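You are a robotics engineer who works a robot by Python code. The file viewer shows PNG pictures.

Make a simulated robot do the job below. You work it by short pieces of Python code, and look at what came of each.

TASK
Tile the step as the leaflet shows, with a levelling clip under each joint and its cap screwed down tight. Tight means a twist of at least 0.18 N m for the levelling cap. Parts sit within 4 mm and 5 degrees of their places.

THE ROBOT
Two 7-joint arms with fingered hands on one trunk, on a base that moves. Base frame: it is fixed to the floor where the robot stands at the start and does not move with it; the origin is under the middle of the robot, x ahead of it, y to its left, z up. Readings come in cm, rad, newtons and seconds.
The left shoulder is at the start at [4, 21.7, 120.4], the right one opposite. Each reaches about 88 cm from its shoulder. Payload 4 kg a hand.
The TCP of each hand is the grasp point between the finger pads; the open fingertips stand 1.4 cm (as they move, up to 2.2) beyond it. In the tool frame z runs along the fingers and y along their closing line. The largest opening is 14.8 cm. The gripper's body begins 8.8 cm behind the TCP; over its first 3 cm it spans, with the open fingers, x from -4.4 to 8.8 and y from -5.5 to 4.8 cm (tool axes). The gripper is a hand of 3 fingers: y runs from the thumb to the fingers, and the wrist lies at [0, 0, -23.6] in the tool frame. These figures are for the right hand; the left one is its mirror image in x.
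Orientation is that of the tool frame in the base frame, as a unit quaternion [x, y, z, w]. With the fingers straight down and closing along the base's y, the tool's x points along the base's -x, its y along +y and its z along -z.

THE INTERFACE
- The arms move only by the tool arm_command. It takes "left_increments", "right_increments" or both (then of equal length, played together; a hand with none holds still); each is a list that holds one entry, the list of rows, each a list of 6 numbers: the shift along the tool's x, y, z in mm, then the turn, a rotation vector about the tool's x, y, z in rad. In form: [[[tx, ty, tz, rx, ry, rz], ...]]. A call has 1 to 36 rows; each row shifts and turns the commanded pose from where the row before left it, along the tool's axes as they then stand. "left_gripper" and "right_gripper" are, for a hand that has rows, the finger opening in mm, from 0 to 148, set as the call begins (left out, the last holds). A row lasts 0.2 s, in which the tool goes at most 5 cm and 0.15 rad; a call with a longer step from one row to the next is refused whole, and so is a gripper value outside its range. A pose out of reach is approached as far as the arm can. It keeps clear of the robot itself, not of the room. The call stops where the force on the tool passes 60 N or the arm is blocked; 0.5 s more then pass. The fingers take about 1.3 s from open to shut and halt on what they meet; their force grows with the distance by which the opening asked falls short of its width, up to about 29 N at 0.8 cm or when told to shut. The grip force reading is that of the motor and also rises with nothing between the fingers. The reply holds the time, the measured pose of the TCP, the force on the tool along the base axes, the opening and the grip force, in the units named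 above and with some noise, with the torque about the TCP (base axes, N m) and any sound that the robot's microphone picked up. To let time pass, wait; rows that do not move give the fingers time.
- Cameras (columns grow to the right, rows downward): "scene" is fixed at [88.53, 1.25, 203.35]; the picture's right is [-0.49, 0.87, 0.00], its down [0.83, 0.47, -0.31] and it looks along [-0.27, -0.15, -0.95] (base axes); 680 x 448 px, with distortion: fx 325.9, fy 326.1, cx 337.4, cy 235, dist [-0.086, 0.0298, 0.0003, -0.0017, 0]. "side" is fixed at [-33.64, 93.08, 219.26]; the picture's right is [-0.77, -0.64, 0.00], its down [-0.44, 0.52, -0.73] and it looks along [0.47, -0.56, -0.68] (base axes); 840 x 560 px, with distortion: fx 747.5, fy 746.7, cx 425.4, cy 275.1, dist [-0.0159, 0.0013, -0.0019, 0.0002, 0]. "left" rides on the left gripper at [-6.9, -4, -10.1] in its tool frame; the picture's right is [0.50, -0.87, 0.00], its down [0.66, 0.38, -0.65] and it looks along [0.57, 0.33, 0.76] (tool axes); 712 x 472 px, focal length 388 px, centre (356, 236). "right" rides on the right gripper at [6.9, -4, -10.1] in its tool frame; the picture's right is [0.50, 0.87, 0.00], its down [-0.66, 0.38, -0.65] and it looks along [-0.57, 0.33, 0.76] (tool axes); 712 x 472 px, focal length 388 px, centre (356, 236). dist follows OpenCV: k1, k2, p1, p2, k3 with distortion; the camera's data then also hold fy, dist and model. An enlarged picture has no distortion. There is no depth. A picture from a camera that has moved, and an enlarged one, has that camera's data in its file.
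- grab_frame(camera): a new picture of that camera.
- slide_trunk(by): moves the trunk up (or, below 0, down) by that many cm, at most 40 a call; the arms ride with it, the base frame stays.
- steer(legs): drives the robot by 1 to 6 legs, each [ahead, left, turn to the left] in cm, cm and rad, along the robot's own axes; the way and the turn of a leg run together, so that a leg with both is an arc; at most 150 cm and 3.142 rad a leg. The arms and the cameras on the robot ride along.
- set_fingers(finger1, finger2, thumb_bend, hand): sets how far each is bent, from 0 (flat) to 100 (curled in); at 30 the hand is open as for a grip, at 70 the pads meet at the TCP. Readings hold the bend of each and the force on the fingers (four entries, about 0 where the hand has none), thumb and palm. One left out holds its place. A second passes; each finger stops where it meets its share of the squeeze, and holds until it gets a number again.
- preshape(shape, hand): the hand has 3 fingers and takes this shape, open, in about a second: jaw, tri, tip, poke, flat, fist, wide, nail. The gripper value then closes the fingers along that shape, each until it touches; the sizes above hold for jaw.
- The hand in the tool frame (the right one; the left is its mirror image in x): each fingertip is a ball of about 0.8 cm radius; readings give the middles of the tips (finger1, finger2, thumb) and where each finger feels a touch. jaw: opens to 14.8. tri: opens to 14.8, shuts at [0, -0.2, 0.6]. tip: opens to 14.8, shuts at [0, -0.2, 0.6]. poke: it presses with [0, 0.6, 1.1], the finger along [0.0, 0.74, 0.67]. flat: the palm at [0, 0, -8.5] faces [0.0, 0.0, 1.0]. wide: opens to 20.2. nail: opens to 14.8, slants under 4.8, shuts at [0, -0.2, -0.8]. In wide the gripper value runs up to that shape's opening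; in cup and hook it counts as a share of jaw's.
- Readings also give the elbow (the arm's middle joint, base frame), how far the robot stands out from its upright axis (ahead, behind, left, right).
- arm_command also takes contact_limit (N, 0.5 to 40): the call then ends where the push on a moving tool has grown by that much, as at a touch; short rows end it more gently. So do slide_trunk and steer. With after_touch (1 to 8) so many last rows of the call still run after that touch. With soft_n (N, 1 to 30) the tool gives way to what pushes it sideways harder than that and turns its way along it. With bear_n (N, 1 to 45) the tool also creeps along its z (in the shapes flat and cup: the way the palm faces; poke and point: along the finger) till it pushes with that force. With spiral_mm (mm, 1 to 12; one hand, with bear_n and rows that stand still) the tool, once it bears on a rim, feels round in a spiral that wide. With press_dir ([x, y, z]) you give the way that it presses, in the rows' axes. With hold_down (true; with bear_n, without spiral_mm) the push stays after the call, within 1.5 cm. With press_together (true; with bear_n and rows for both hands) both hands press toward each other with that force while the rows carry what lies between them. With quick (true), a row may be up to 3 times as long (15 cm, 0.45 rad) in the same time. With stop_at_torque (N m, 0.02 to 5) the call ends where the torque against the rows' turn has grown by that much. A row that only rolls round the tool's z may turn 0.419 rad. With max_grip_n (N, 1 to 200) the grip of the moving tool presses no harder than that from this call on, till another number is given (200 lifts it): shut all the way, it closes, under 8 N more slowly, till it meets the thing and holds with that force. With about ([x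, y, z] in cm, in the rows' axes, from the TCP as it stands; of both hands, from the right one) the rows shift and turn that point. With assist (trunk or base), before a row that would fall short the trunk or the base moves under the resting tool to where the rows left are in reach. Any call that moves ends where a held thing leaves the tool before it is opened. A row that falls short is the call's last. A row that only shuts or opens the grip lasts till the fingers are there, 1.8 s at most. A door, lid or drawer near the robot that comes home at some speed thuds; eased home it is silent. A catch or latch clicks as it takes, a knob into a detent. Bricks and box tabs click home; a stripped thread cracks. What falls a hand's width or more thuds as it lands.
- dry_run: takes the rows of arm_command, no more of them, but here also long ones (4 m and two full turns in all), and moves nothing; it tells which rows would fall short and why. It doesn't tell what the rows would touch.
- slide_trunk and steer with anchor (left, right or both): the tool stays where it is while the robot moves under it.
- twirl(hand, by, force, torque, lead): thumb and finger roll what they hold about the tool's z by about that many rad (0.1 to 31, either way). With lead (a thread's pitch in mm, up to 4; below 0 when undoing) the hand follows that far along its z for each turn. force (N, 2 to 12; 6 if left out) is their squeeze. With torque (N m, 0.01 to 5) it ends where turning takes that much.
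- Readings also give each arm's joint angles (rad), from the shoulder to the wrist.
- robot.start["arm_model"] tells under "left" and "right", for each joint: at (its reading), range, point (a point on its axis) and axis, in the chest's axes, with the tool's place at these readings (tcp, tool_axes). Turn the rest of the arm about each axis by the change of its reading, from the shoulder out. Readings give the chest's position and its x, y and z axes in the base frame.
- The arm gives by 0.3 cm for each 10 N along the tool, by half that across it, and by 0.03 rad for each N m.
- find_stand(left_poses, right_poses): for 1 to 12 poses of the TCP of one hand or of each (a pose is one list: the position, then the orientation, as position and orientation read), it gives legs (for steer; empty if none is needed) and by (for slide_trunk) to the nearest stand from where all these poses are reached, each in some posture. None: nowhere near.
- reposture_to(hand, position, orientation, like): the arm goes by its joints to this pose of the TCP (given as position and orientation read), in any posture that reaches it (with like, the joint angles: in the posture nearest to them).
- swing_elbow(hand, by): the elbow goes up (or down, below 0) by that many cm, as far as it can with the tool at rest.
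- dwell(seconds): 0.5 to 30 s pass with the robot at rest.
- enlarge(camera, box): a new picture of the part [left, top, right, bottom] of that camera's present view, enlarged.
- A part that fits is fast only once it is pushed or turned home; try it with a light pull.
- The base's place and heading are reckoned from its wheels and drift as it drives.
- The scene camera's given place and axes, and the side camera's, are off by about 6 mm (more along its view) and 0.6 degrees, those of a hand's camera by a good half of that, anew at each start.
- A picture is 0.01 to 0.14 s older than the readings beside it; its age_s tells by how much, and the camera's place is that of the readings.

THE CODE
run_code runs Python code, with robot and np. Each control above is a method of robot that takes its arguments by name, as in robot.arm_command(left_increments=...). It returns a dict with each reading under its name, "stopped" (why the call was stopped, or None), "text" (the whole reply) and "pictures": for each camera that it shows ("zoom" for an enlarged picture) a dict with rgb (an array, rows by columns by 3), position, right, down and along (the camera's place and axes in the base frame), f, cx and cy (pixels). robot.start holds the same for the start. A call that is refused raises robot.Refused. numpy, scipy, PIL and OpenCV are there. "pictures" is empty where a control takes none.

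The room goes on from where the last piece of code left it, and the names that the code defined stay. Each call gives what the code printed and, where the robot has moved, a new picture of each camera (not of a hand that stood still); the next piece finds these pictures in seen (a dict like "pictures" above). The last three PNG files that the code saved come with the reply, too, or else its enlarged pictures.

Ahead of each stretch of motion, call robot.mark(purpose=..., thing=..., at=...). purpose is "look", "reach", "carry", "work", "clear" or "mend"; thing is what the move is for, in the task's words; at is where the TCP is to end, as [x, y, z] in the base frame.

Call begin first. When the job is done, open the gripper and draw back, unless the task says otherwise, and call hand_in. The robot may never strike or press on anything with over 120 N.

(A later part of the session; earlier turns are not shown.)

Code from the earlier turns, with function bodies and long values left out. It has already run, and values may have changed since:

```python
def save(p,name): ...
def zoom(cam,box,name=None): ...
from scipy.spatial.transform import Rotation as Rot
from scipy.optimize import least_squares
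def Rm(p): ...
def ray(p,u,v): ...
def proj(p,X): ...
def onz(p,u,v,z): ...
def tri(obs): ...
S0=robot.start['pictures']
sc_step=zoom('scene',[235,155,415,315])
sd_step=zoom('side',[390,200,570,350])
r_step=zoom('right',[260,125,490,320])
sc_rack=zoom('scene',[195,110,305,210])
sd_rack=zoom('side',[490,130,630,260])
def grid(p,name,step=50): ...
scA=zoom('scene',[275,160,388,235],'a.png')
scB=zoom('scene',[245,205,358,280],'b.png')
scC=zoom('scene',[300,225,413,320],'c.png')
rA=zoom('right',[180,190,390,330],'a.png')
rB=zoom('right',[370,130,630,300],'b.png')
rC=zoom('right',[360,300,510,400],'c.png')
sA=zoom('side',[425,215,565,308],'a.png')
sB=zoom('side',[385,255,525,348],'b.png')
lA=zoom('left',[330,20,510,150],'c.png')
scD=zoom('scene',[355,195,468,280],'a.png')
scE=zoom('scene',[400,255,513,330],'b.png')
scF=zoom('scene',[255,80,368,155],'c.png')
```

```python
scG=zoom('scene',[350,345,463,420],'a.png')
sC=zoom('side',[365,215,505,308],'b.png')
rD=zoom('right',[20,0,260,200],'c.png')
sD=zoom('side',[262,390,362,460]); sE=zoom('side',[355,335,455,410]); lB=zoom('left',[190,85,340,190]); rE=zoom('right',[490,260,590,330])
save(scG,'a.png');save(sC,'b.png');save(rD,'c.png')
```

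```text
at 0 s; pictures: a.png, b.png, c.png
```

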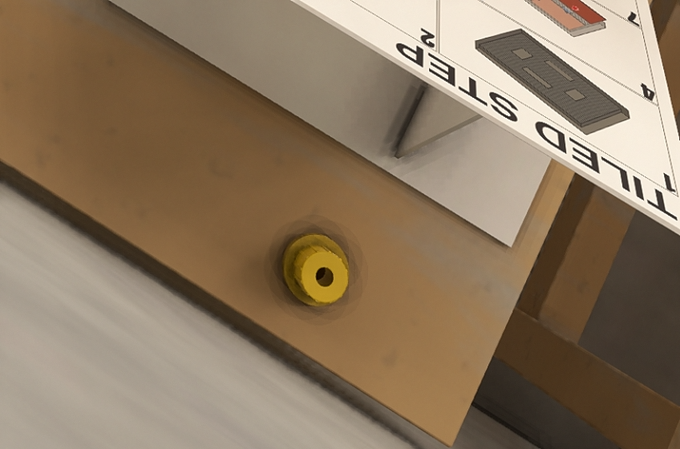

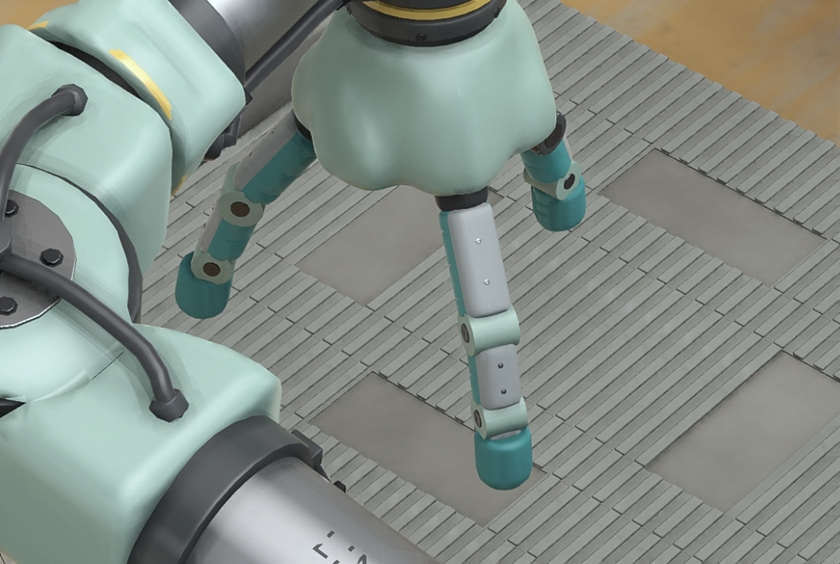

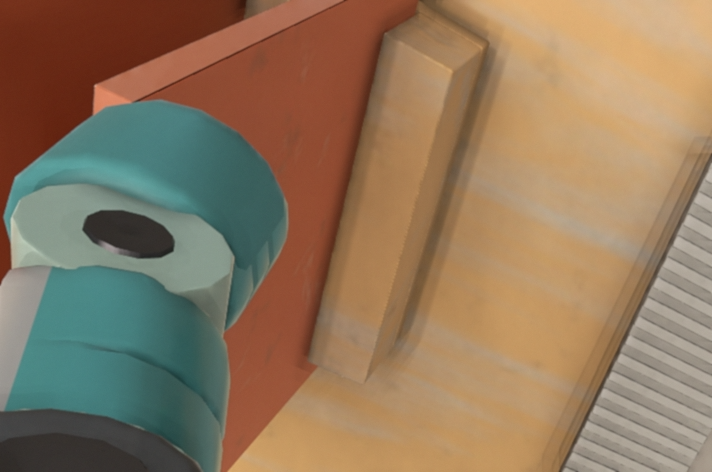

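```python
for nm,ps in dict(scene=[scA,scB,scC,scD,scE,scF,scG,sc_step,sc_rack,S0['scene']],side=[sA,sB,sC,sD,sE,sd_step,sd_rack,S0['side']],right=[rA,rB,rC,rD,rE,r_step,S0['right']],left=[lA,lB,S0['left']]).items():
    for p in ps: p['cam']=nm
OBS={}
def ob(n,*l):
    OBS.setdefault(n,[]).extend(l)
ob('PN_nr',(scA,308,199),(sA,502,392),(rB,77,58)); ob('PN_fr',(scA,278,247),(sA,421,351),(rB,22,133))
ob('PN_fl',(scA,403,319),(sA,288,466),(rB,199,225)); ob('PN_nl',(scA,436,267),(sA,364,512),(rB,259,160))
ob('PR_nr',(scA,159,234),(sA,466,238),(r_step,202,109)); ob('PR_nl',(scA,213,264),(sA,413,287),(r_step,275,145))
ob('PR_fl',(scA,134,384),(sA,243,192),(r_step,190,274)); ob('PR_fr',(scA,79,353),(sA,301,150),(r_step,118,244))
ob('PL_nr',(scB,601,108),(rB,207,296),(sB,421,231)); ob('PL_nl',(scB,656,139),(rB,272,326),(sB,363,285))
ob('PL_fl',(scB,579,266),(rB,157,438),(sB,194,182)); ob('PL_fr',(scB,524,234),(rB,94,413),(sB,253,133))
ob('PF_nr',(scB,327,176),(rA,461,239)); ob('PF_nl',(scB,458,251),(rA,656,320),(sC,366,305))
ob('PF_fl',(scB,422,307),(rA,611,371),(sC,300,268)); ob('PF_fr',(scB,291,230),(rA,417,296))
ob('capA',(scD,323,184),(sE,605,243),(lB,525,228)); ob('capB',(scD,423,259),(sE,379,389),(lB,146,353)); ob('capC',(scE,365,327),(sD,165,139))
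ob('c1a',(scD,232,361),(sE,265,98)); ob('c1b',(scD,286,365),(sE,228,187),(rE,473,197)); ob('c1c',(scD,284,418),(sE,113,163)); ob('c1d',(scD,230,413),(sE,152,75),(rE,260,289)); ob('c1t',(scD,264,381),(sE,185,66),(rE,409,341))
ob('c2a',(scE,298,95),(sD,720,249)); ob('c2b',(scE,355,119),(sD,631,345)); ob('c2c',(scE,338,172),(sD,522,280)); ob('c2t',(scE,333,124),(sD,612,195))
ob('c3a',(scE,398,173),(sD,483,398)); ob('c3b',(scE,457,197),(sD,388,498)); ob('c3c',(scE,440,253),(sD,279,430)); ob('c3d',(scE,380,228),(sD,375,330)); ob('c3t',(scE,438,205),(sD,368,346))
ob('t1nl',(sc_rack,427,124),(sd_rack,498,253),(rD,130,102)); ob('t1nr',(sc_rack,419,120),(sd_rack,505,247),(rD,95,85))
ob('t1fl',(sc_rack,288,308),(sd_rack,234,136)); ob('t4fl',(sc_rack,154,231),(sd_rack,355,46)); ob('t4nl',(sc_rack,295,55),(sd_rack,615,156))
ob('t2fl',(sc_rack,243,281),(sd_rack,276,105)); ob('t3fl',(sc_rack,198,255),(sd_rack,316,76))
ob('bed_nr',(scA,190,50),(sA,772,299),(S0['right'],321,28)); ob('bed_nl',(lA,352,322),(rB,594,215))
ob('k_ni',(lA,362,380),(scD,220,74),(rB,627,255)); ob('k_no',(lA,246,433),(rB,664,277))
ob('k_ri',(scB,42,224),(rA,52,352)); ob('k_ro',(scB,16,260),(rA,33,390)); ob('k_c',(scC,254,324),(rC,240,318))
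ob('rack_nb',(sc_rack,484,281),(sA,792,212),(rD,489,42))
def pose(r,h): return np.array(r[h+'_position'],float),Rot.from_quat(r[h+'_orientation']).as_matrix()
def tips(r,h):
    p,R=pose(r,h); return p+np.array(r[h+'_fingertips'])@R.T
tl=tips(robot.start,'left'); tr=tips(robot.start,'right')
KNOWN={'lf1':tl[0],'lf2':tl[1],'lth':tl[2],'rf1':tr[0],'rf2':tr[1],'rth':tr[2]}
ob('lf1',(sC,203,292),(scD,244,201)); ob('lf2',(sC,503,462)); ob('lth',(sC,559,204),(scA,563,220))
ob('rth',(scF,202,180)); ob('rf1',(scF,452,177)); ob('rf2',(scF,322,362),(sd_rack,332,224))
CAMS=['scene','side','right','left']
COR={c:np.zeros(6) for c in CAMS}
def corr(p,c=None):
    c=COR[p['cam']] if c is None else c
    R=Rm(p); R2=Rot.from_rotvec(c[:3]).as_matrix()@R
    q=dict(p); q['right'],q['down'],q['along']=R2; q['position']=np.array(p['position'])+R.T@c[3:]; return q
LEVEL={'patch':[n for n in OBS if n[0]=='P'],'capz':['capA','capB','capC'],'foot':[n for n in OBS if n[0]=='c' and n[1] in '123' and n[2]!='t'],'stem':['c1t','c2t','c3t'],'tiletop':[n for n in OBS if n[0]=='t'],'kerb':[n for n in OBS if n[0]=='k'],'bed':['bed_nr','bed_nl']}
def BA(verbose=True):
    names=list(OBS); X0=[KNOWN[n] if n in KNOWN else tri([(corr(p),u,v) for p,u,v in OBS[n]])[0] for n in names]
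    def f(x,ret=False):
        cs={c:x[6*i:6*i+6] for i,c in enumerate(CAMS)}; X=dict(zip(names,x[24:].reshape(-1,3))); r=[]; cache={}; det={}
        for n in names:
            for p,u,v in OBS[n]:
                if id(p) not in cache: cache[id(p)]=corr(p,cs[p['cam']])
                q=cache[id(p)]; e=(proj(q,X[n])-[u,v])*np.linalg.norm(X[n]-q['position'])/q['f']
                sg=0.12 if n[0] in 'Pkb' else 0.06
                r+=list(e/sg); det.setdefault(n,[]).append(round(float(np.linalg.norm(e)),2))
            if n in KNOWN: r+=list((X[n]-KNOWN[n])/0.12)
        for g in LEVEL.values():
            z=np.array([X[n][2] for n in g]); r+=list((z-z.mean())/0.08)
        for c in CAMS:
            s=1 if c in('scene','side') else 0.55
            r+=list(cs[c][:3]/(0.007*s))+list(cs[c][3:]/(np.array([.45,.45,.8])*s))
        return (cs,X,det) if ret else np.array(r)
    s=least_squares(f,np.r_[np.concatenate([COR[c] for c in CAMS]),np.ravel(X0)],loss='soft_l1',x_scale='jac',max_nfev=30)
    cs,X,det=f(s.x,True)
    for c in CAMS: COR[c]=cs[c].copy()
    if verbose:
        for c in CAMS: print(c,COR[c][:3]*57.3,COR[c][3:])
        for n in names: print(n,X[n],det[n], (X[n]-KNOWN[n]) if n in KNOWN else '')
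    return X
import time; t0=time.time(); PX=BA(); print(time.time()-t0)
```

```text
scene [-0.102  0.489 -0.1  ] [-0.142  0.053 -0.036]
side [-0.329  0.14  -0.335] [-0.053 -0.102 -0.233]
right [ 0.034  0.119 -0.323] [ 0.045 -0.282  0.356]
left [ 0.122 -0.129  0.152] [0.232 0.143 0.006]
PN_nr [ 42.211 -31.288  84.36 ] [0.04, 0.06, 0.06] 
PN_fr [ 46.388 -31.273  84.367] [0.11, 0.11, 0.03] 
PN_fl [ 46.648 -21.543  84.347] [0.08, 0.06, 0.03] 
PN_nl [ 42.427 -21.424  84.345] [0.05, 0.01, 0.05] 
PR_nr [ 49.348 -38.681  84.378] [0.05, 0.05, 0.09] 
PR_nl [ 49.4   -34.523  84.334] [0.07, 0.09, 0.06] 
PR_fl [ 59.229 -34.68   84.369] [0.08, 0.14, 0.02] 
PR_fr [ 59.127 -38.949  84.347] [0.07, 0.14, 0.05] 
PL_nr [ 49.887 -18.464  84.364] [0.15, 0.04, 0.14] 
PL_nl [ 49.9   -14.332  84.331] [0.04, 0.05, 0.07] 
PL_fl [ 59.643 -14.5    84.346] [0.13, 0.14, 0.05] 
PL_fr [ 59.613 -18.612  84.35 ] [0.04, 0.04, 0.01] 
PF_nr [ 62.457 -31.678  84.354] [0.02, 0.02] 
PF_nl [ 62.726 -21.853  84.358] [0.1, 0.07, 0.03] 
PF_fl [ 66.825 -21.921  84.33 ] [0.14, 0.04, 0.12] 
PF_fr [ 66.649 -31.806  84.332] [0.04, 0.06] 
capA [39.714  4.505 83.333] [0.03, 0.01, 0.02] 
capB [41.398 13.433 83.314] [0.03, 0.01, 0.03] 
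capC [58.338 35.006 83.31 ] [0.03, 0.03] 
c1a [54.2    4.694 80.009] [0.02, 0.02] 
c1b [52.549  8.325 80.011] [0.04, 0.01, 0.03] 
c1c [56.17   9.946 79.99 ] [0.02, 0.02] 
c1d [57.793  6.317 80.017] [0.03, 0.02, 0.01] 
c1t [55.222  7.282 83.112] [0.03, 0.01, 0.02] 
c2a [45.562 26.19  79.952] [0.02, 0.02] 
c2b [45.212 30.132 79.951] [0.02, 0.02] 
c2c [49.085 30.527 79.989] [0.01, 0.02] 
c2t [47.351 28.29  83.114] [0.01, 0.01] 
c3a [47.162 33.998 79.935] [0.03, 0.03] 
c3b [46.781 37.96  79.971] [0.0, 0.0] 
c3c [50.722 38.35  79.97 ] [0.01, 0.01] 
c3d [51.111 34.343 79.956] [0.01, 0.02] 
c3t [48.928 36.159 83.119] [0.01, 0.01] 
t1nl [ 39.032 -56.926 101.136] [0.05, 0.03, 0.05] 
t1nr [ 39.027 -57.654 101.155] [0.03, 0.02, 0.03] 
t1fl [ 58.943 -57.293 101.031] [0.04, 0.04] 
t4fl [ 58.566 -70.951 101.139] [0.01, 0.02] 
t4nl [ 38.716 -70.623 101.129] [0.01, 0.01] 
t2fl [ 58.756 -61.856 101.1  ] [0.01, 0.01] 
t3fl [ 58.628 -66.43  101.105] [0.04, 0.05] 
bed_nr [ 36.233 -44.088  84.291] [0.16, 0.1, 1.04] 
bed_nl [37.206 -6.054 84.32 ] [0.04, 0.04] 
k_ni [37.169 -5.904 87.198] [0.05, 0.04, 0.04] 
k_no [37.257 -3.151 87.147] [0.1, 0.11] 
k_ri [ 74.463 -44.841  87.155] [0.07, 0.08] 
k_ro [ 77.248 -44.925  87.184] [0.05, 0.04] 
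k_c [75.278 -7.01  87.209] [0.06, 0.08] 
rack_nb [ 41.127 -54.261  80.059] [0.12, 0.03, 0.04] 
lf1 [ 52.331   0.152 106.262] [0.04, 0.04] [0.073 0.092 0.136]
lf2 [ 37.885   0.115 106.189] [0.02] [-0.064 -0.025 -0.015]
lth [ 45.092 -12.488 106.232] [0.01, 0.03] [-0.057 -0.288  0.052]
rth [ 32.997 -50.281 113.464] [0.02] [ 0.093 -0.064 -0.013]
rf1 [ 25.812 -37.755 113.439] [0.02] [-0.046  0.128 -0.008]
rf2 [ 40.095 -37.933 113.378] [0.01, 0.04] [ 0.077  0.069 -0.118]
51.0862181186676
at 0 s; pictures: none, as the robot has not moved
```

```python
C=corr
print('capD',onz(C(scG),324,276,83.32))
print('c4 top',onz(C(scC),116,403,83.11), 'corners',[onz(C(scC),u,v,80) for u,v in [(93,385),(141,377),(149,428),(99,436)]])
print('table far-left corner',onz(C(scG),453,445,80),'near-left',onz(C(scE),579,60,80),'near edge',onz(C(scD),280,96,80),onz(C(scA),160,0,80),onz(C(scA),545,212,80))
scL=zoom('scene',[330,275,480,395]); scL['cam']='scene'; sdL=zoom('side',[170,195,380,415]); sdL['cam']='side'
print('leaflet top left',tri([(C(scL),578,410),(C(sdL),174,262)]))
print('leaflet top right',tri([(C(scL),100,123),(C(sdL),535,32)]))
print('leaflet bottom left',tri([(C(scL),540,231),(C(sdL),338,543)]))
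print('leaflet bottom right',onz(C(scL),173,20,80.3))
print('leaflet foot',onz(C(scL),457,411,80.2),onz(C(scL),81,181,80.2))
print('table corners',onz(C(S0['scene']),146,242,80), onz(C(S0['scene']),236,125,80))
print('next table', onz(C(S0['scene']),524,281,80),onz(C(S0['scene']),213,112,80))
a=zoom('side',[440,250,760,560],'a.png'); b=zoom('scene',[370,20,570,250],'b.png'); c=zoom('scene',[280,280,345,345],'c.png')
```

```text
capD [93.085 28.797 83.32 ]
c4 top [ 85.287 -13.677  83.11 ] corners [array([ 84.896, -16.371,  80.   ]), array([ 82.492, -13.364,  80.   ]), array([ 85.577, -10.807,  80.   ]), array([ 88.03 , -13.924,  80.   ])]
table far-left corner [97.726 40.306 80.   ] near-left [34.206 41.643 80.   ] near edge [33.385 -1.453 80.   ] [ 32.071 -49.758  80.   ] [ 33.378 -17.581  80.   ]
leaflet top left (array([ 81.89 ,  38.853, 106.344]), [0.02, 0.02])
leaflet top right (array([ 81.065,  -2.995, 106.342]), [0.05, 0.05])
leaflet bottom left (array([66.737, 39.356, 80.741]), [0.03, 0.03])
leaflet bottom right [65.852 -2.622 80.3  ]
leaflet foot [85.83  38.937 80.2  ] [84.984 -3.029 80.2  ]
table corners [ 94.898 -85.984  80.   ] [ 30.819 -85.697  80.   ]
next table [35.151 53.367 80.   ] [ 29.956 -99.686  80.   ]
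at 0 s; pictures: a.png, b.png, c.png
```

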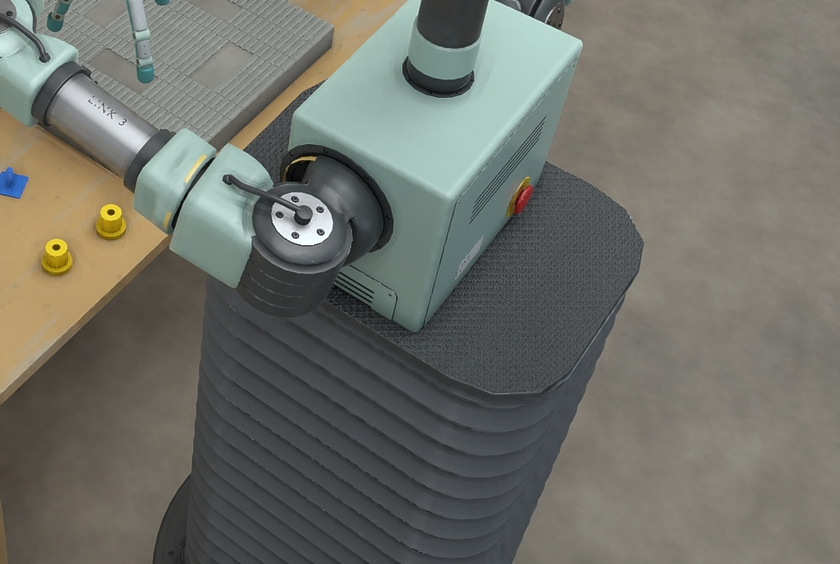

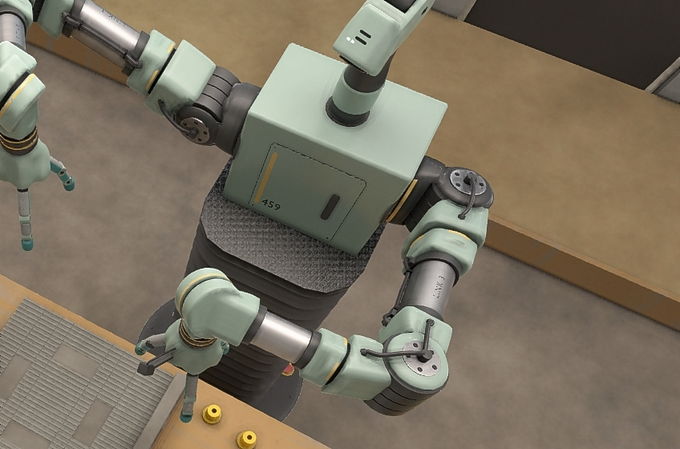

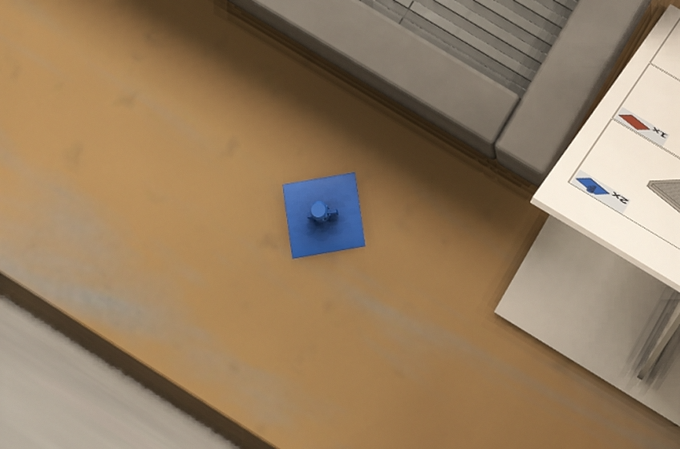

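```python
a['cam']='side'; b['cam']='scene'
Xrl=tri([(C(a),452,199),(C(b),448,104)]); print('box top rear-left',Xrl)
print('box top rear-right',tri([(C(a),583,43),(C(b),292,43)]))
print('box top front-left',tri([(C(a),290,110),(C(b),415,183)]))
for z in (100,102,104,106,108): print(z,onz(C(a),416,331,z),onz(C(b),357,255,z),onz(C(b),224,196,z))
def Rdown(yaw):  # tool z down, tool y along heading yaw
    y=np.array([np.cos(yaw),np.sin(yaw),0]); z=np.array([0,0,-1.]); return np.stack([np.cross(y,z),y,z],1)
def P7(p,R): return [float(x) for x in list(p)+list(Rot.from_matrix(R).as_quat())]
for yaw in (0,90,180,270):
    r=robot.find_stand(left_poses=[P7([93.1,28.8,82.3],Rdown(np.radians(yaw)))]); print('capD left',yaw,r['text'])
for yaw in (0,90,180,270):
    r=robot.find_stand(right_poses=[P7([93.1,28.8,82.3],Rdown(np.radians(yaw)))]); print('capD right',yaw,r['text'])
for yaw in (0,180):
    r=robot.find_stand(left_poses=[P7([85.3,-13.7,82.3],Rdown(np.radians(yaw)))]); print('c4 left',yaw,r['text'])
    r=robot.find_stand(right_poses=[P7([85.3,-13.7,82.3],Rdown(np.radians(yaw)))]); print('c4 right',yaw,r['text'])
```

```text
box top rear-left (array([ -6.792,  13.355, 128.055]), [0.11, 0.11])
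box top rear-right (array([ -6.813, -13.3  , 127.941]), [0.04, 0.04])
box top front-left (array([ 10.389,  13.762, 128.424]), [0.29, 0.29])
100 [ -4.69    7.453 100.   ] [  3.093  14.677 100.   ] [  3.134 -14.354 100.   ]
102 [ -5.175   8.888 102.   ] [  4.748  14.415 102.   ] [  4.789 -14.054 102.   ]
104 [ -5.66   10.323 104.   ] [  6.403  14.154 104.   ] [  6.443 -13.754 104.   ]
106 [ -6.144  11.758 106.   ] [  8.059  13.892 106.   ] [  8.098 -13.454 106.   ]
108 [ -6.629  13.193 108.   ] [  9.714  13.631 108.   ] [  9.753 -13.154 108.   ]
capD left 0 legs: None
by: None
capD left 90 legs: None
by: None
capD left 180 legs: None
by: None
capD left 270 legs: None
by: None
capD right 0 legs: [[15.0, 7.5, 0.0], [0.0, 0.0, 1.571]]
by: -20.0
capD right 90 legs: [[15.0, 7.5, 0.0], [0.0, 0.0, 1.571]]
by: -20.0
capD right 180 legs: [[15.0, 7.5, 0.0], [0.0, 0.0, 1.571]]
by: -20.0
capD right 270 legs: [[15.0, 7.5, 0.0], [0.0, 0.0, 1.571]]
by: -20.0
c4 left 0 legs: [[15.0, 0.0, 0.0], [0.0, 0.0, -1.571]]
by: -20.0
c4 right 0 legs: [[15.0, -7.5, 0.0], [0.0, 0.0, 1.571]]
by: -20.0
c4 left 180 legs: [[15.0, 0.0, 0.0], [0.0, 0.0, -1.571]]
by: -20.0
c4 right 180 legs: [[15.0, -7.5, 0.0], [0.0, 0.0, 1.571]]
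by: -20.0
at 0 s; pictures: scene, side
```

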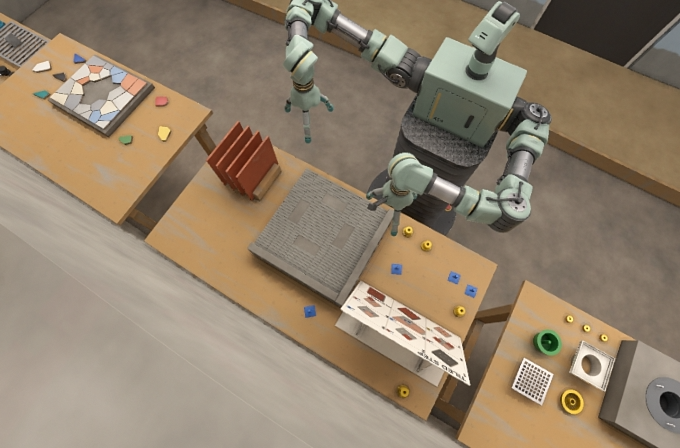

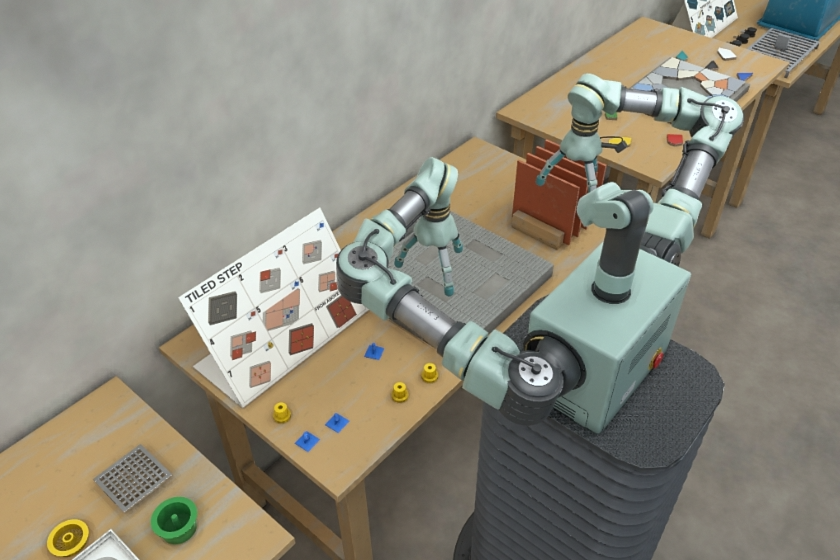

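```python
print('platform side',[onz(C(a),u,v,108.3)[:2] for u,v in [(497,393),(550,395),(570,385),(643,245),(636,222),(596,184),(546,160),(340,330),(320,85),(295,100)]])
print('platform scene',[onz(C(b),u,v,108.3)[:2] for u,v in [(200,222),(208,240),(300,291),(330,292),(348,286),(362,268),(205,203)]])
print('base disc',[onz(C(scD),u,v,z) for u,v in [(575,100),(560,160),(517,212)] for z in (15,25)])
w1=zoom('side',[130,330,420,560],'a.png'); w2=zoom('scene',[100,200,470,448],'b.png'); w3=zoom('left',[330,40,620,400],'c.png')
AM=robot.start['arm_model']
def fk(h,q):
    m=AM[h]; R=np.eye(3); t=np.zeros(3); pts=[]; axs=[]
    for i in range(7):
        p=R@np.array(m['point'][i])+t; a=R@np.array(m['axis'][i]); a/=np.linalg.norm(a); pts.append(p); axs.append(a)
        Q=Rot.from_rotvec(a*(q[i]-m['at'][i])).as_matrix(); R=Q@R; t=Q@(t-p)+p
    return R@np.array(m['tcp'])+t, R@np.array(m['tool_axes']).T, np.array(pts), np.array(axs)
for h in ('left','right'):
    p,R,pts,axs=fk(h,np.array(AM[h]['at'])); print(h,p,np.linalg.norm(np.diff(pts,axis=0),axis=1), np.linalg.norm(pts[3]-pts[1]), np.linalg.norm(pts[5]-pts[3]), [round(float(np.degrees(np.arccos(axs[i]@axs[i+1]))),1) for i in range(6)])
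    p,R,pts,axs=fk(h,np.zeros(7)); print(p,R,pts,axs,sep='\n')
```

```text
platform side [array([-16.196,  14.718]), array([-20.163,  11.732]), array([-21.135,   9.511]), array([-19.506, -11.074]), array([-17.656, -13.564]), array([-12.078, -15.899]), array([ -6.278, -15.703]), array([-0.856, 18.069]), array([19.593, -9.853]), array([20.473, -5.911])]
platform scene [array([ 17.439, -14.542]), array([ 20.254, -11.54 ]), array([21.888,  7.442]), array([19.478, 12.193]), array([16.78 , 14.542]), array([12.083, 15.378]), array([ 13.171, -15.567])]
base disc [array([-12.347,  27.988,  15.   ]), array([-6.985, 26.563, 25.   ]), array([-4.464, 29.417, 15.   ]), array([ 0.48 , 27.917, 25.   ]), array([ 3.923, 27.589, 15.   ]), array([ 8.421, 26.186, 25.   ])]
left [ 44.69  -3.71 -13.41] [ 7.02  10.953 25.741  9.381 18.891  5.5  ] 36.6405745042296 27.937968788013205 [90.0, 90.0, 90.0, 90.0, 60.0, 60.0]
[  3.936  21.688 -87.85 ]
[[-0.     1.     0.002]
 [ 1.     0.    -0.001]
 [-0.001  0.002 -1.   ]]
[[  3.78   14.76    0.02 ]
 [  3.787  21.78    0.012]
 [  3.803  21.768 -10.941]
 [  6.86   21.738 -36.499]
 [  3.863  21.726 -45.389]
 [  3.892  21.704 -64.28 ]
 [  3.902  21.703 -69.78 ]]
[[ 0.    -1.     0.001]
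 [ 1.     0.     0.002]
 [-0.002  0.001  1.   ]
 [-0.    -1.     0.001]
 [-0.002  0.001  1.   ]
 [-0.001 -0.865  0.501]
 [-0.002  0.001  1.   ]]
right [ 32.56 -41.87  -6.26] [ 7.02  10.958 25.742  9.38  18.896  5.5  ] 36.64723454778 27.94378642918672 [90.0, 90.0, 90.0, 90.0, 60.0, 60.0]
[  3.93  -21.617 -87.816]
[[-0.     1.     0.002]
 [ 1.     0.    -0.001]
 [-0.001  0.002 -1.   ]]
[[  3.78  -14.52    0.05 ]
 [  3.78  -21.54    0.06 ]
 [  3.801 -21.55  -10.898]
 [  6.851 -21.578 -36.458]
 [  3.862 -21.582 -45.349]
 [  3.888 -21.6   -64.246]
 [  3.895 -21.6   -69.746]]
[[ 0.    -1.     0.001]
 [-1.    -0.    -0.002]
 [ 0.002 -0.001 -1.   ]
 [-0.    -1.     0.001]
 [ 0.002 -0.001 -1.   ]
 [ 0.001 -0.866 -0.499]
 [ 0.002 -0.001 -1.   ]]
at 0 s; pictures: a.png, b.png, c.png
```

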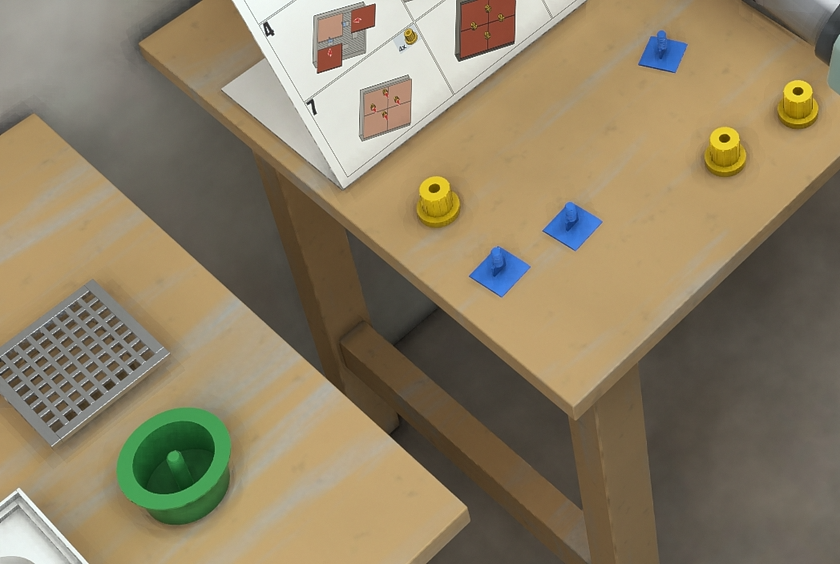

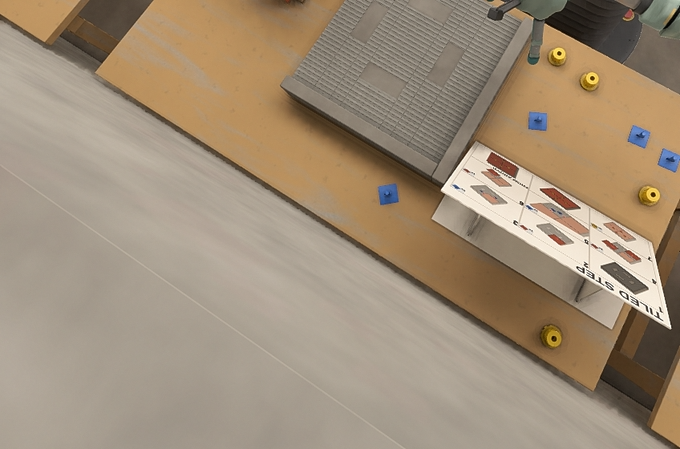

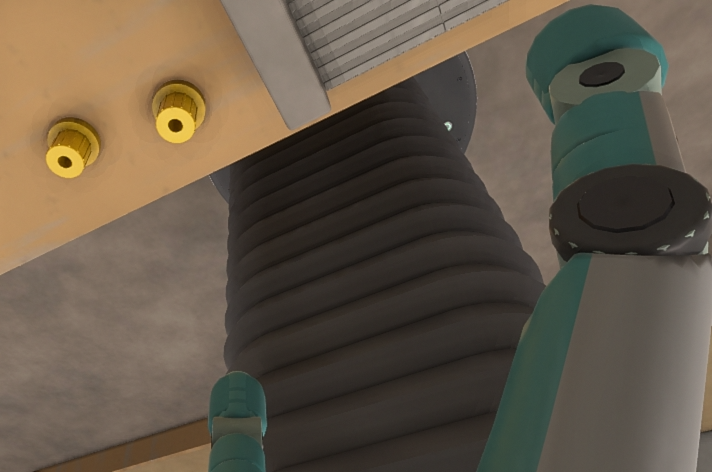

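```python
from scipy.spatial.transform import Slerp
print('bench behind',[onz(C(S0['scene']),u,v,z) for u,v in [(680,180),(545,105),(385,15)] for z in (45,80,90)])
def rows_from(p0,R0,poses):
    out=[]; p,R=np.array(p0,float),R0
    for p1,R1 in poses:
        p1=np.array(p1,float)
        out.append([float(x) for x in np.r_[R.T@(p1-p)*10,Rot.from_matrix(R.T@R1).as_rotvec()]]); p,R=p1,R1
    return out
def seg(p0,R0,p1,R1,ds=4.0,dr=0.13,n=None):
    p0=np.array(p0,float); p1=np.array(p1,float); w=Rot.from_matrix(R0.T@R1).as_rotvec()
    n=n or max(1,int(np.ceil(max(np.linalg.norm(p1-p0)/ds,np.linalg.norm(w)/dr))))
    return [(p0+(p1-p0)*k/n,R0@Rot.from_rotvec(w*k/n).as_matrix()) for k in range(1,n+1)]
def Rz(a): return Rot.from_rotvec([0,0,a]).as_matrix()
def Ry(a): return Rot.from_rotvec([0,a,0]).as_matrix()
def Rx(a): return Rot.from_rotvec([a,0,0]).as_matrix()
D=np.radians
p0,R0=pose(robot.start,'right')
for yaw in (-91,89):
    Rg=Rdown(D(yaw)); 
    mid=Rdown(D(180))
    P=[((40,-50,110),mid),((49,-57.5,106),Rg),((49,-57.5,99),Rg),((49,-57.5,106),Rg),((52,-35,106),Rdown(D(180)))]
    for th in (0,22,45,67,90):
        R=Ry(-D(th))@Rdown(D(180)); P.append((np.array([52,-33,84.8])-18*R[:,2],R))
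    if yaw>0: P=P[1:4]
    r=robot.dry_run(right_increments=[rows_from(p0,R0,P)]); print(yaw,r['text'],[k for k in r])
```

```text
bench behind [array([-80.735, 130.622,  45.   ]), array([-43.3 , 102.01,  80.  ]), array([-32.604,  93.835,  90.   ]), array([-90.944,  45.078,  45.   ]), array([-51.252,  35.371,  80.   ]), array([-39.912,  32.598,  90.   ]), array([-109.712,  -74.337,   45.   ]), array([-65.872, -57.653,  80.   ]), array([-53.347, -52.886,  90.   ])]
-91 right hand would fall short: row 8, 9, 10 (row 8: joint 4 at its end (1 is at the shoulder); short by 3.2 cm and 0.175 rad; another posture of the arm reaches the last pose; with assist the robot looks for a place from which the rows are in reach)
right fingertips at the last pose, as now bent (base frame): [[34.5, -40.2, 80.7], [34.5, -26.0, 80.6], [34.5, -33.0, 92.9]] ['stopped', 'text', 'right hand would fall short', 'right fingertips at the last pose, as now bent (base frame)', 'pictures']
89 every row is in reach
right fingertips at the last pose, as now bent (base frame): [[41.9, -53.3, 105.4], [56.1, -53.5, 105.4], [48.7, -65.7, 105.5]] ['stopped', 'text', 'every row is in reach', 'right fingertips at the last pose, as now bent (base frame)', 'pictures']
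at 0 s; pictures: scene, side
```

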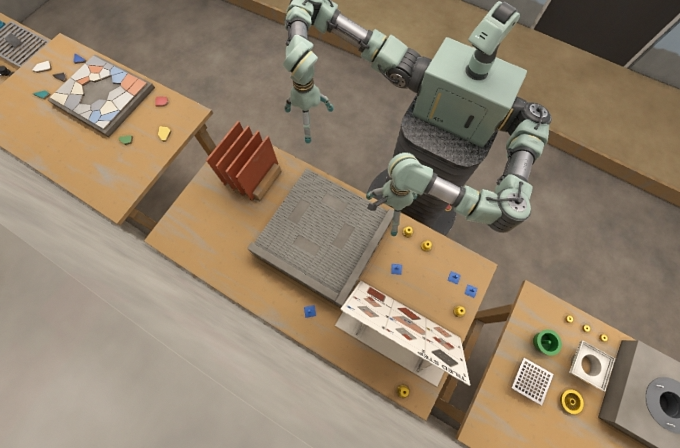

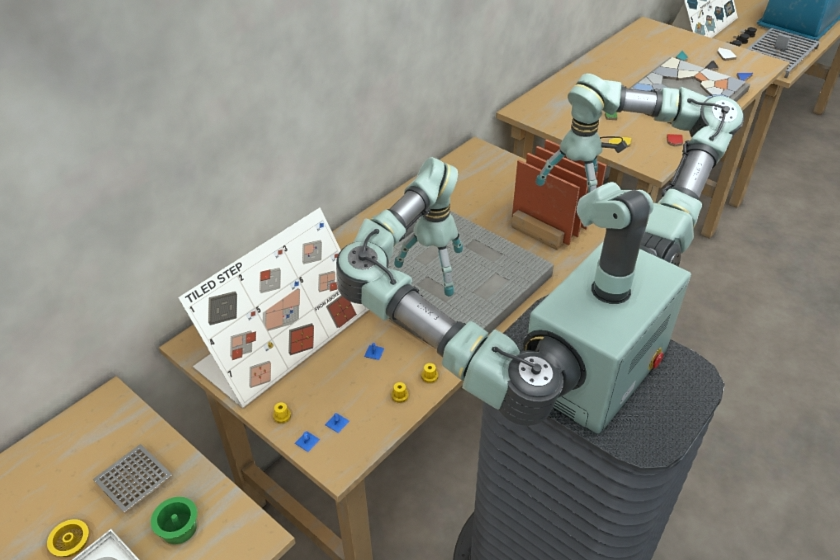

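```python
SH={'right':np.array([3.79,-21.56,0.05]),'left':np.array([3.79,21.76,0.01])}
AX={'right':np.array([[0,-1,0],[-1,0,0],[0,0,-1],[0,-1,0],[0,0,-1],[0,-.866,-.5],[0,0,-1.]]),'left':np.array([[0,-1,0],[1,0,0],[0,0,1],[0,-1,0],[0,0,1],[0,-.866,.5],[0,0,1.]])}
T0=np.array([[0,1,0],[1,0,0],[0,0,-1.]]); UV=np.array([3.0,0,-36.5]); FV=np.array([-3.0,0,-27.8]); LU=np.linalg.norm(UV); LF=np.linalg.norm(FV); OFF=np.arctan2(3,36.5)+np.arctan2(3,27.8)
LIM=np.array(AM['right']['range'])
PSI=np.linspace(-np.pi,np.pi,72,endpoint=False)
def rv(a,q): return Rot.from_rotvec(np.outer(np.atleast_1d(q),a)).as_matrix()
def wrap(a): return (a+np.pi)%(2*np.pi)-np.pi
def ik(h,p,R,psi=PSI):
    """chest frame. returns q (4 branches,n,7), elbow(n,3), wrist"""
    S=SH[h]; A=AX[h]; W=p-23.57*R[:,2]; d=np.linalg.norm(W-S); c=(d*d-LU**2-LF**2)/(2*LU*LF)
    if abs(c)>1: return None
    q4=np.arccos(c)+OFF; w0=UV+rv(A[3],q4)[0]@FV; e1=w0/d; n=(W-S)/d
    Ra=Rot.align_vectors([n,[0,0,-1]],[e1,UV/LU],weights=[1e6,1])[0].as_matrix()
    Rs=rv(n,psi)@Ra; E=S+Rs@UV; out=[]
    for b1 in (1,-1):
        z=Rs@np.array([0,0,-1.]); sy=-1 if h=='right' else 1
        q2=np.arcsin(np.clip(sy*z[:,1],-1,1)); q1=np.arctan2(z[:,0],-z[:,2])
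        if b1<0: q2=np.pi-q2; q1=q1+np.pi
        q1=wrap(q1-0.9)+0.9; q2=wrap(q2-1.08)+1.08
        M=np.transpose(rv(A[0],q1)@rv(A[1],q2),(0,2,1))@Rs; q3=np.arctan2(M[:,1,0],M[:,0,0])*A[2][2]
        Rw=np.transpose(Rs@rv(A[3],q4),(0,2,1))@R@T0.T; zz=Rw[:,:,2]
        c6=(zz[:,2]-0.25)/0.75; ok=c6>-1; 
        for b2 in (1,-1):
            q6=b2*np.arccos(np.clip(c6,-1,1)); v=rv(A[5],q6)[:,:,2]
            q5=wrap(np.arctan2(zz[:,1],zz[:,0])-np.arctan2(v[:,1],v[:,0]))*A[4][2]
            M=np.transpose(rv(A[4],q5)@rv(A[5],q6),(0,2,1))@Rw; q7=np.arctan2(M[:,1,0],M[:,0,0])*A[6][2]
            out.append(np.stack([q1,q2,q3,np.full_like(q1,q4),q5,q6,q7],1))
    return np.array(out),E,W
def to_chest(st,p,R):
    Q=Rz(st[2]); return Q.T@(np.array(p,float)-[st[0],st[1],st[3]]),Q.T@R
def sd_box(P,c,hs,r=0):
    q=np.abs(P-c)-(np.array(hs)-r); return np.linalg.norm(np.maximum(q,0),axis=-1)+np.minimum(q.max(-1),0)-r
def sd_body(P):
    q=np.abs(P[...,:2])-[12.5,6.7]; d2=np.linalg.norm(np.maximum(q,0),axis=-1)+np.minimum(q.max(-1),0)-9; dz=P[...,2]+12
    col=np.hypot(np.maximum(d2,0),np.maximum(dz,0))+np.minimum(np.maximum(d2,dz),0)
    return np.minimum(np.minimum(col,sd_box(P,[1.8,0,-2],[8.7,13.5,10])),sd_box(P,[2,0,25],[10,6,18]))
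QS=Rz(D(-1.35))
def sd_leaf(P):
    L=(P-[73.9,18.2,93.5])@Rz(D(-1.15))@Ry(D(30.6)); return sd_box(L,[0,0,0],[.3,21,15])
def sd_room(P):
    L=(P-[75.28,-7.0,0])@QS
    return np.min([sd_box(L,[-10.2,-15.2,78],[32,63.7,2]),sd_box(L,[-17.6,-17.6,82],[20.5,20.5,5.2-2.8]),sd_box(L,[1.4,-17.6,83.6],[1.4,20.5,3.6]),sd_box(L,[-17.6,1.4,83.6],[20.5,1.4,3.6]),sd_leaf(P),24.0-L[...,0]],0)
def margins(h,st,p,R,room=sd_room):
    pc,Rc=to_chest(st,p,R); s=ik(h,pc,Rc)
    if s is None: return None
    q,E,W=s; S=SH[h]
    jm=np.minimum(q-LIM[:,0],LIM[:,1]-q); jm[...,3]=np.minimum(LIM[3,1]-q[...,3],q[...,3]-0.35); jm=jm.min(-1)
    pts=np.stack([S+(E-S)*.5,S+(E-S)*.75,E,E+(W-E)*.33,E+(W-E)*.66,W+0*E,W+Rc[:,2]*6+0*E],1); rad=np.array([5.5,5.5,6.5,5,5,5.5,4.5])
    cb=(sd_body(pts)-rad).min(1); Pw=pts@Rz(st[2]).T+[st[0],st[1],st[3]]; cr=(room(Pw)-rad).min(1)
    return q,jm,cb,cr,Pw[:,2]
def best_path(h,st,poses,ret=False):
    V=None; Qp=None; hist=[]
    for p,R in poses:
        m=margins(h,st,p,R)
        if m is None: return -9 if not ret else (-9,None)
        q,jm,cb,cr,E=m; sc=np.minimum(jm,np.minimum(cb,cr+1)[None]/12).ravel(); Q=q.reshape(-1,7)
        if V is None: V=sc; bk=None
        else:
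            ok=np.abs(Q[:,None]-Qp[None]).max(-1)<0.75; T=np.where(ok,V[None],-9); bk=T.argmax(1); V=np.minimum(sc,T.max(1))
        Qp=Q; hist.append((Q,bk,sc,np.tile(E,(4,1))))
    if not ret: return V.max()
    i=V.argmax(); o=[]
    for Q,bk,sc,E in hist[::-1]:
        o.append(np.r_[Q[i],sc[i],E[i]]); i=bk[i] if bk is not None else 0
    return V.max(),np.array(o[::-1])
for h in ('left','right'):
    p,R=pose(robot.start,h); q,E,W=ik(h,*to_chest((0.2,0,0,120.4),p,R),psi=np.linspace(-3.14,3.14,2000)); q=q.reshape(-1,7); i=np.abs(q-AM[h]['at']).max(1).argmin(); print(q[i],AM[h]['at'])
def tile_path(ty,ylay,beta,face,thumb_top=True):
    # tile frame: columns u (along gripped edge), n (normal), v (from gripped edge to far edge)
    P=[]
    def tool(Rt): # Rt is the tool frame of an untilted hand
        return Rt@Ry(beta)
    yaw0=(-91 if face>0 else 89) if thumb_top else (89 if face>0 else -91)
    yaw1=yaw0-90*face
    P.append((np.array([48.8,ty,99]),tool(Rdown(D(yaw0)))))
    for s in np.linspace(0,1,6): P.append((np.array([48.8+3*s,ty+(ylay-ty)*s,105]),tool(Rdown(D(yaw0+(yaw1-yaw0)*s)))))
    for th in np.linspace(0,90,8):
        Rt=Ry(-D(th))@Rdown(D(yaw1)); P.append((np.array([52,ylay,84.8])-18*Rt[:,2],tool(Rt)))
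    return P
t0=time.time()
res=[]
for hd in (0,-25,-50):
  for x in (-10,-3,4):
    for y in (-15,-7,0,8):
      for z in (120,132):
        st=(x,y,D(hd),z); res.append((min(best_path('right',st,tile_path(-57.5,-33,0,1)),best_path('right',st,tile_path(-71.3,-38,0,1))),best_path('right',st,tile_path(-57.5,-33,0,1)),x,y,hd,z))
res.sort(reverse=True); print(np.array(res[:12])); res.sort(key=lambda r:-r[1]); print(np.array(res[:12]),time.time()-t0)
```

```text
[ 1.734  0.122 -1.47   1.596 -2.107  2.079 -0.783] [1.74533, 0.13177, -1.48021, 1.6153, -2.08829, 2.06228, -0.76533]
[-0.135  1.93   0.437  2.04  -1.795  2.029  1.488] [-0.13614, 1.92353, 0.44942, 2.05286, -1.80467, 2.04099, 1.49575]
[[ -0.226  -0.226   4.     -7.      0.    132.   ]
 [ -0.263  -0.263  -3.    -15.      0.    132.   ]
 [ -0.267  -0.267   4.    -15.      0.    132.   ]
 [ -0.279  -0.263  -3.    -15.      0.    120.   ]
 [ -0.409  -0.409   4.     -7.      0.    120.   ]
 [ -0.431  -0.418   4.    -15.      0.    120.   ]
 [ -0.648  -0.648   4.    -15.    -25.    132.   ]
 [ -0.648  -0.648   4.    -15.    -25.    120.   ]
 [ -9.      0.077 -10.     -7.      0.    132.   ]
 [ -9.      0.016   4.      8.      0.    132.   ]
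 [ -9.      0.012   4.     -7.    -25.    132.   ]
 [ -9.     -0.058 -10.    -15.      0.    132.   ]]
[[ -9.      0.077 -10.     -7.      0.    132.   ]
 [ -9.      0.016   4.      8.      0.    132.   ]
 [ -9.      0.012   4.     -7.    -25.    132.   ]
 [ -9.     -0.058 -10.    -15.      0.    132.   ]
 [ -9.     -0.083 -10.     -7.      0.    120.   ]
 [ -9.     -0.084   4.      8.      0.    120.   ]
 [ -9.     -0.101  -3.     -7.      0.    132.   ]
 [ -9.     -0.125  -3.      0.      0.    132.   ]
 [ -9.     -0.137   4.      0.    -25.    132.   ]
 [ -9.     -0.172   4.      0.    -25.    120.   ]
 [ -9.     -0.182 -10.    -15.      0.    120.   ]
 [ -0.226  -0.226   4.     -7.      0.    132.   ]] 10.516590118408203
at 0 s; pictures: none, as the robot has not moved
```

```python
t0=time.time()
stands=[(x,y,D(hd),z) for hd in (20,0,-20,-40) for x in (-20,-13,-6,1,8) for y in (-28,-20,-12,-4,4) for z in (122,132)]
for face,tt,beta in [(1,True,-35),(1,True,-20),(1,True,20),(1,True,35),(-1,True,-35),(-1,True,-20),(-1,False,20),(-1,False,35)]:
    res=[]
    for st in stands:
        a_=best_path('right',st,tile_path(-71.3,-36,D(beta),face,tt))
        if a_>-0.3: res.append((min(a_,best_path('right',st,tile_path(-57.5,-30,D(beta),face,tt))),st[0],st[1],np.degrees(st[2]),st[3]))
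    res.sort(reverse=True); P=tile_path(-57.5,-30,D(beta),face,tt); print(face,tt,beta,'z at rack',P[0][1][:,2],'z at lay',P[-1][1][:,2]); print(np.array(res[:3]))
print(time.time()-t0)
```

```text
1 True -35 z at rack [-0.573  0.01  -0.819] z at lay [0.819 0.573 0.01 ]
[[ -0.064   1.    -20.     20.    132.   ]
 [ -0.073   8.    -20.      0.    132.   ]
 [ -0.082  -6.    -28.     20.    132.   ]]
1 True -20 z at rack [-0.342  0.006 -0.94 ] z at lay [0.94  0.342 0.006]
[[ -0.127   8.     -4.     20.    132.   ]
 [ -0.14    1.    -12.     20.    132.   ]
 [ -0.161   8.    -12.      0.    132.   ]]
1 True 20 z at rack [ 0.342 -0.006 -0.94 ] z at lay [ 0.94  -0.342 -0.006]
[[  0.059 -20.    -12.     20.    122.   ]
 [ -0.091 -13.    -12.     20.    132.   ]
 [ -0.099  -6.     -4.     20.    132.   ]]
1 True 35 z at rack [ 0.573 -0.01  -0.819] z at lay [ 0.819 -0.573 -0.01 ]
[[  0.082 -13.     -4.     20.    132.   ]
 [  0.075 -20.    -12.     20.    122.   ]
 [  0.06  -20.    -12.     20.    132.   ]]
-1 True -35 z at rack [ 0.573 -0.01  -0.819] z at lay [0.819 0.573 0.01 ]
[[  0.473   1.     -4.    -20.    132.   ]
 [  0.457  -6.     -4.      0.    132.   ]
 [  0.442 -20.    -28.     20.    132.   ]]
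-1 True -20 z at rack [ 0.342 -0.006 -0.94 ] z at lay [0.94  0.342 0.006]
[[  0.383 -20.    -28.     20.    132.   ]
 [  0.379 -20.    -20.     20.    132.   ]
 [  0.216 -13.    -12.      0.    132.   ]]
-1 False 20 z at rack [ 0.342 -0.006 -0.94 ] z at lay [0.94  0.342 0.006]
[[  0.379 -20.    -20.     20.    132.   ]
 [  0.32  -20.    -28.     20.    132.   ]
 [  0.216 -13.    -12.      0.    132.   ]]
-1 False 35 z at rack [ 0.573 -0.01  -0.819] z at lay [0.819 0.573 0.01 ]
[[  0.442 -20.    -28.     20.    132.   ]
 [  0.44    1.     -4.    -20.    132.   ]
 [  0.409  -6.     -4.      0.    132.   ]]
234.82376885414124
at 0 s; pictures: none, as the robot has not moved
```

```python
for z in (120.4,126,132):
    for beta in (-28,-35):
        print(z,beta,[round(best_path('right',(0.2,0,0,z),tile_path(ty,yl,D(beta),-1,True)),2) for ty,yl in [(-57.5,-20),(-57.5,-26),(-62,-20),(-66.5,-39),(-71.3,-39)]])
v,o=best_path('right',(0.2,0,0,130),tile_path(-57.5,-20,D(-33),-1,True),True); print(v); print(o)
p0,R0=pose(robot.start,'right')
for dz in (0,6,11):
  for ty,yl in [(-57.5,-20),(-57.5,-26),(-66.5,-39)]:
    P=[(p-[0,0,dz],R) for p,R in tile_path(ty,yl,D(-33),-1,True)]
    P=[(P[0][0]+[0,0,6],P[0][1])]+P
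    r=robot.dry_run(right_increments=[rows_from(p0,R0,P)]); print(dz,ty,yl,r['text'].split('\n')[0])
```

```text
120.4 -28 [np.float64(-0.14), np.float64(-0.03), np.float64(-0.14), np.float64(0.32), np.float64(0.32)]
120.4 -35 [np.float64(-0.05), np.float64(0.07), np.float64(-0.05), np.float64(0.43), np.float64(0.43)]
126 -28 [np.float64(-0.02), np.float64(0.08), np.float64(-0.02), np.float64(0.4), np.float64(0.4)]
126 -35 [np.float64(0.07), np.float64(0.17), np.float64(0.07), np.float64(0.51), np.float64(0.51)]
132 -28 [np.float64(0.14), np.float64(0.22), np.float64(0.14), np.float64(0.52), np.float64(0.5)]
132 -35 [np.float64(0.22), np.float64(0.32), np.float64(0.22), np.float64(0.51), np.float64(0.51)]
0.13842461457559496
[[  0.707   1.475  -0.989   1.612   1.588  -0.847  -1.141   0.901   9.121 -57.656 126.584]
 [  0.904   1.525  -1.041   1.661   1.695  -1.015  -1.106   0.852   8.275 -57.903 128.604]
 [  1.224   1.49   -1.366   1.741   1.821  -1.006  -1.361   0.772   9.714 -57.705 128.632]
 [  1.404   1.408  -1.548   1.777   1.958  -1.03   -1.603   0.736  12.753 -57.091 128.641]
 [  1.273   1.276  -1.363   1.771   2.069  -1.171  -1.777   0.742  16.985 -55.636 126.706]
 [  0.944   1.017  -0.827   1.72    2.124  -1.61   -1.78    0.738  22.26  -51.438 119.336]
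 [  0.933   0.735  -0.677   1.615   2.218  -1.99   -1.788   0.644  28.159 -44.628 115.051]
 [  1.211   0.878  -1.247   1.592   2.236  -1.494  -2.082   0.626  28.187 -47.837 121.971]
 [  1.651   1.043  -1.968   1.943   1.986  -0.79   -2.255   0.57   24.793 -51.697 130.555]
 [  1.529   1.184  -1.948   2.205   1.336  -0.62   -1.95    0.309  20.269 -54.318 128.271]
 [  0.829   1.284  -1.379   2.359   0.764  -0.653  -1.766   0.154  14.059 -55.743 121.599]
 [  0.284   1.268  -1.082   2.375   0.03   -0.561  -1.51    0.138   9.102 -55.608 117.565]
 [ -0.414   0.947  -0.406   2.247  -0.036  -0.269  -2.097   0.266  -2.449 -50.491 108.537]
 [ -0.517   0.722  -0.317   2.006   0.09    0.169  -2.764   0.238  -7.372 -44.986 104.294]
 [ -0.48    0.502  -0.237   1.674  -0.366   0.656  -2.813   0.189  -8.363 -38.521 100.034]]
0 -57.5 -20 right hand would fall short: row 13, 14, 15, 16 (row 13: joint 4 at its end (1 is at the shoulder); short by 3.5 cm and 0.192 rad; another posture of the arm reaches the last pose; with assist the robot looks for a place from which the rows are in reach)
0 -57.5 -26 every row is in reach
0 -66.5 -39 every row is in reach
6 -57.5 -20 right hand would fall short: row 13, 14, 15, 16 (row 13: joint 1 at its end (1 is at the shoulder); short by 1.6 cm and 0.087 rad; another posture of the arm reaches the last pose; with assist the robot looks for a place from which the rows are in reach)
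6 -57.5 -26 right hand would fall short: row 14, 15, 16 (row 14: joint 1 at its end (1 is at the shoulder); short by 3.4 cm and 0.175 rad; another posture of the arm reaches the last pose; with assist the robot looks for a place from which the rows are in reach)
6 -66.5 -39 every row is in reach
11 -57.5 -20 right hand would fall short: row 12, 13, 14, 15, 16 (row 12: joint 1 at its end (1 is at the shoulder); short by 0.5 cm and 0.017 rad; another posture of the arm reaches the last pose; with assist the robot looks for a place from which the rows are in reach)
11 -57.5 -26 right hand would fall short: row 13, 14, 15, 16 (row 13: joint 1 at its end (1 is at the shoulder); short by 2.7 cm and 0.14 rad; another posture of the arm reaches the last pose; with assist the robot looks for a place from which the rows are in reach)
11 -66.5 -39 every row is in reach
at 0 s; pictures: scene, side
```

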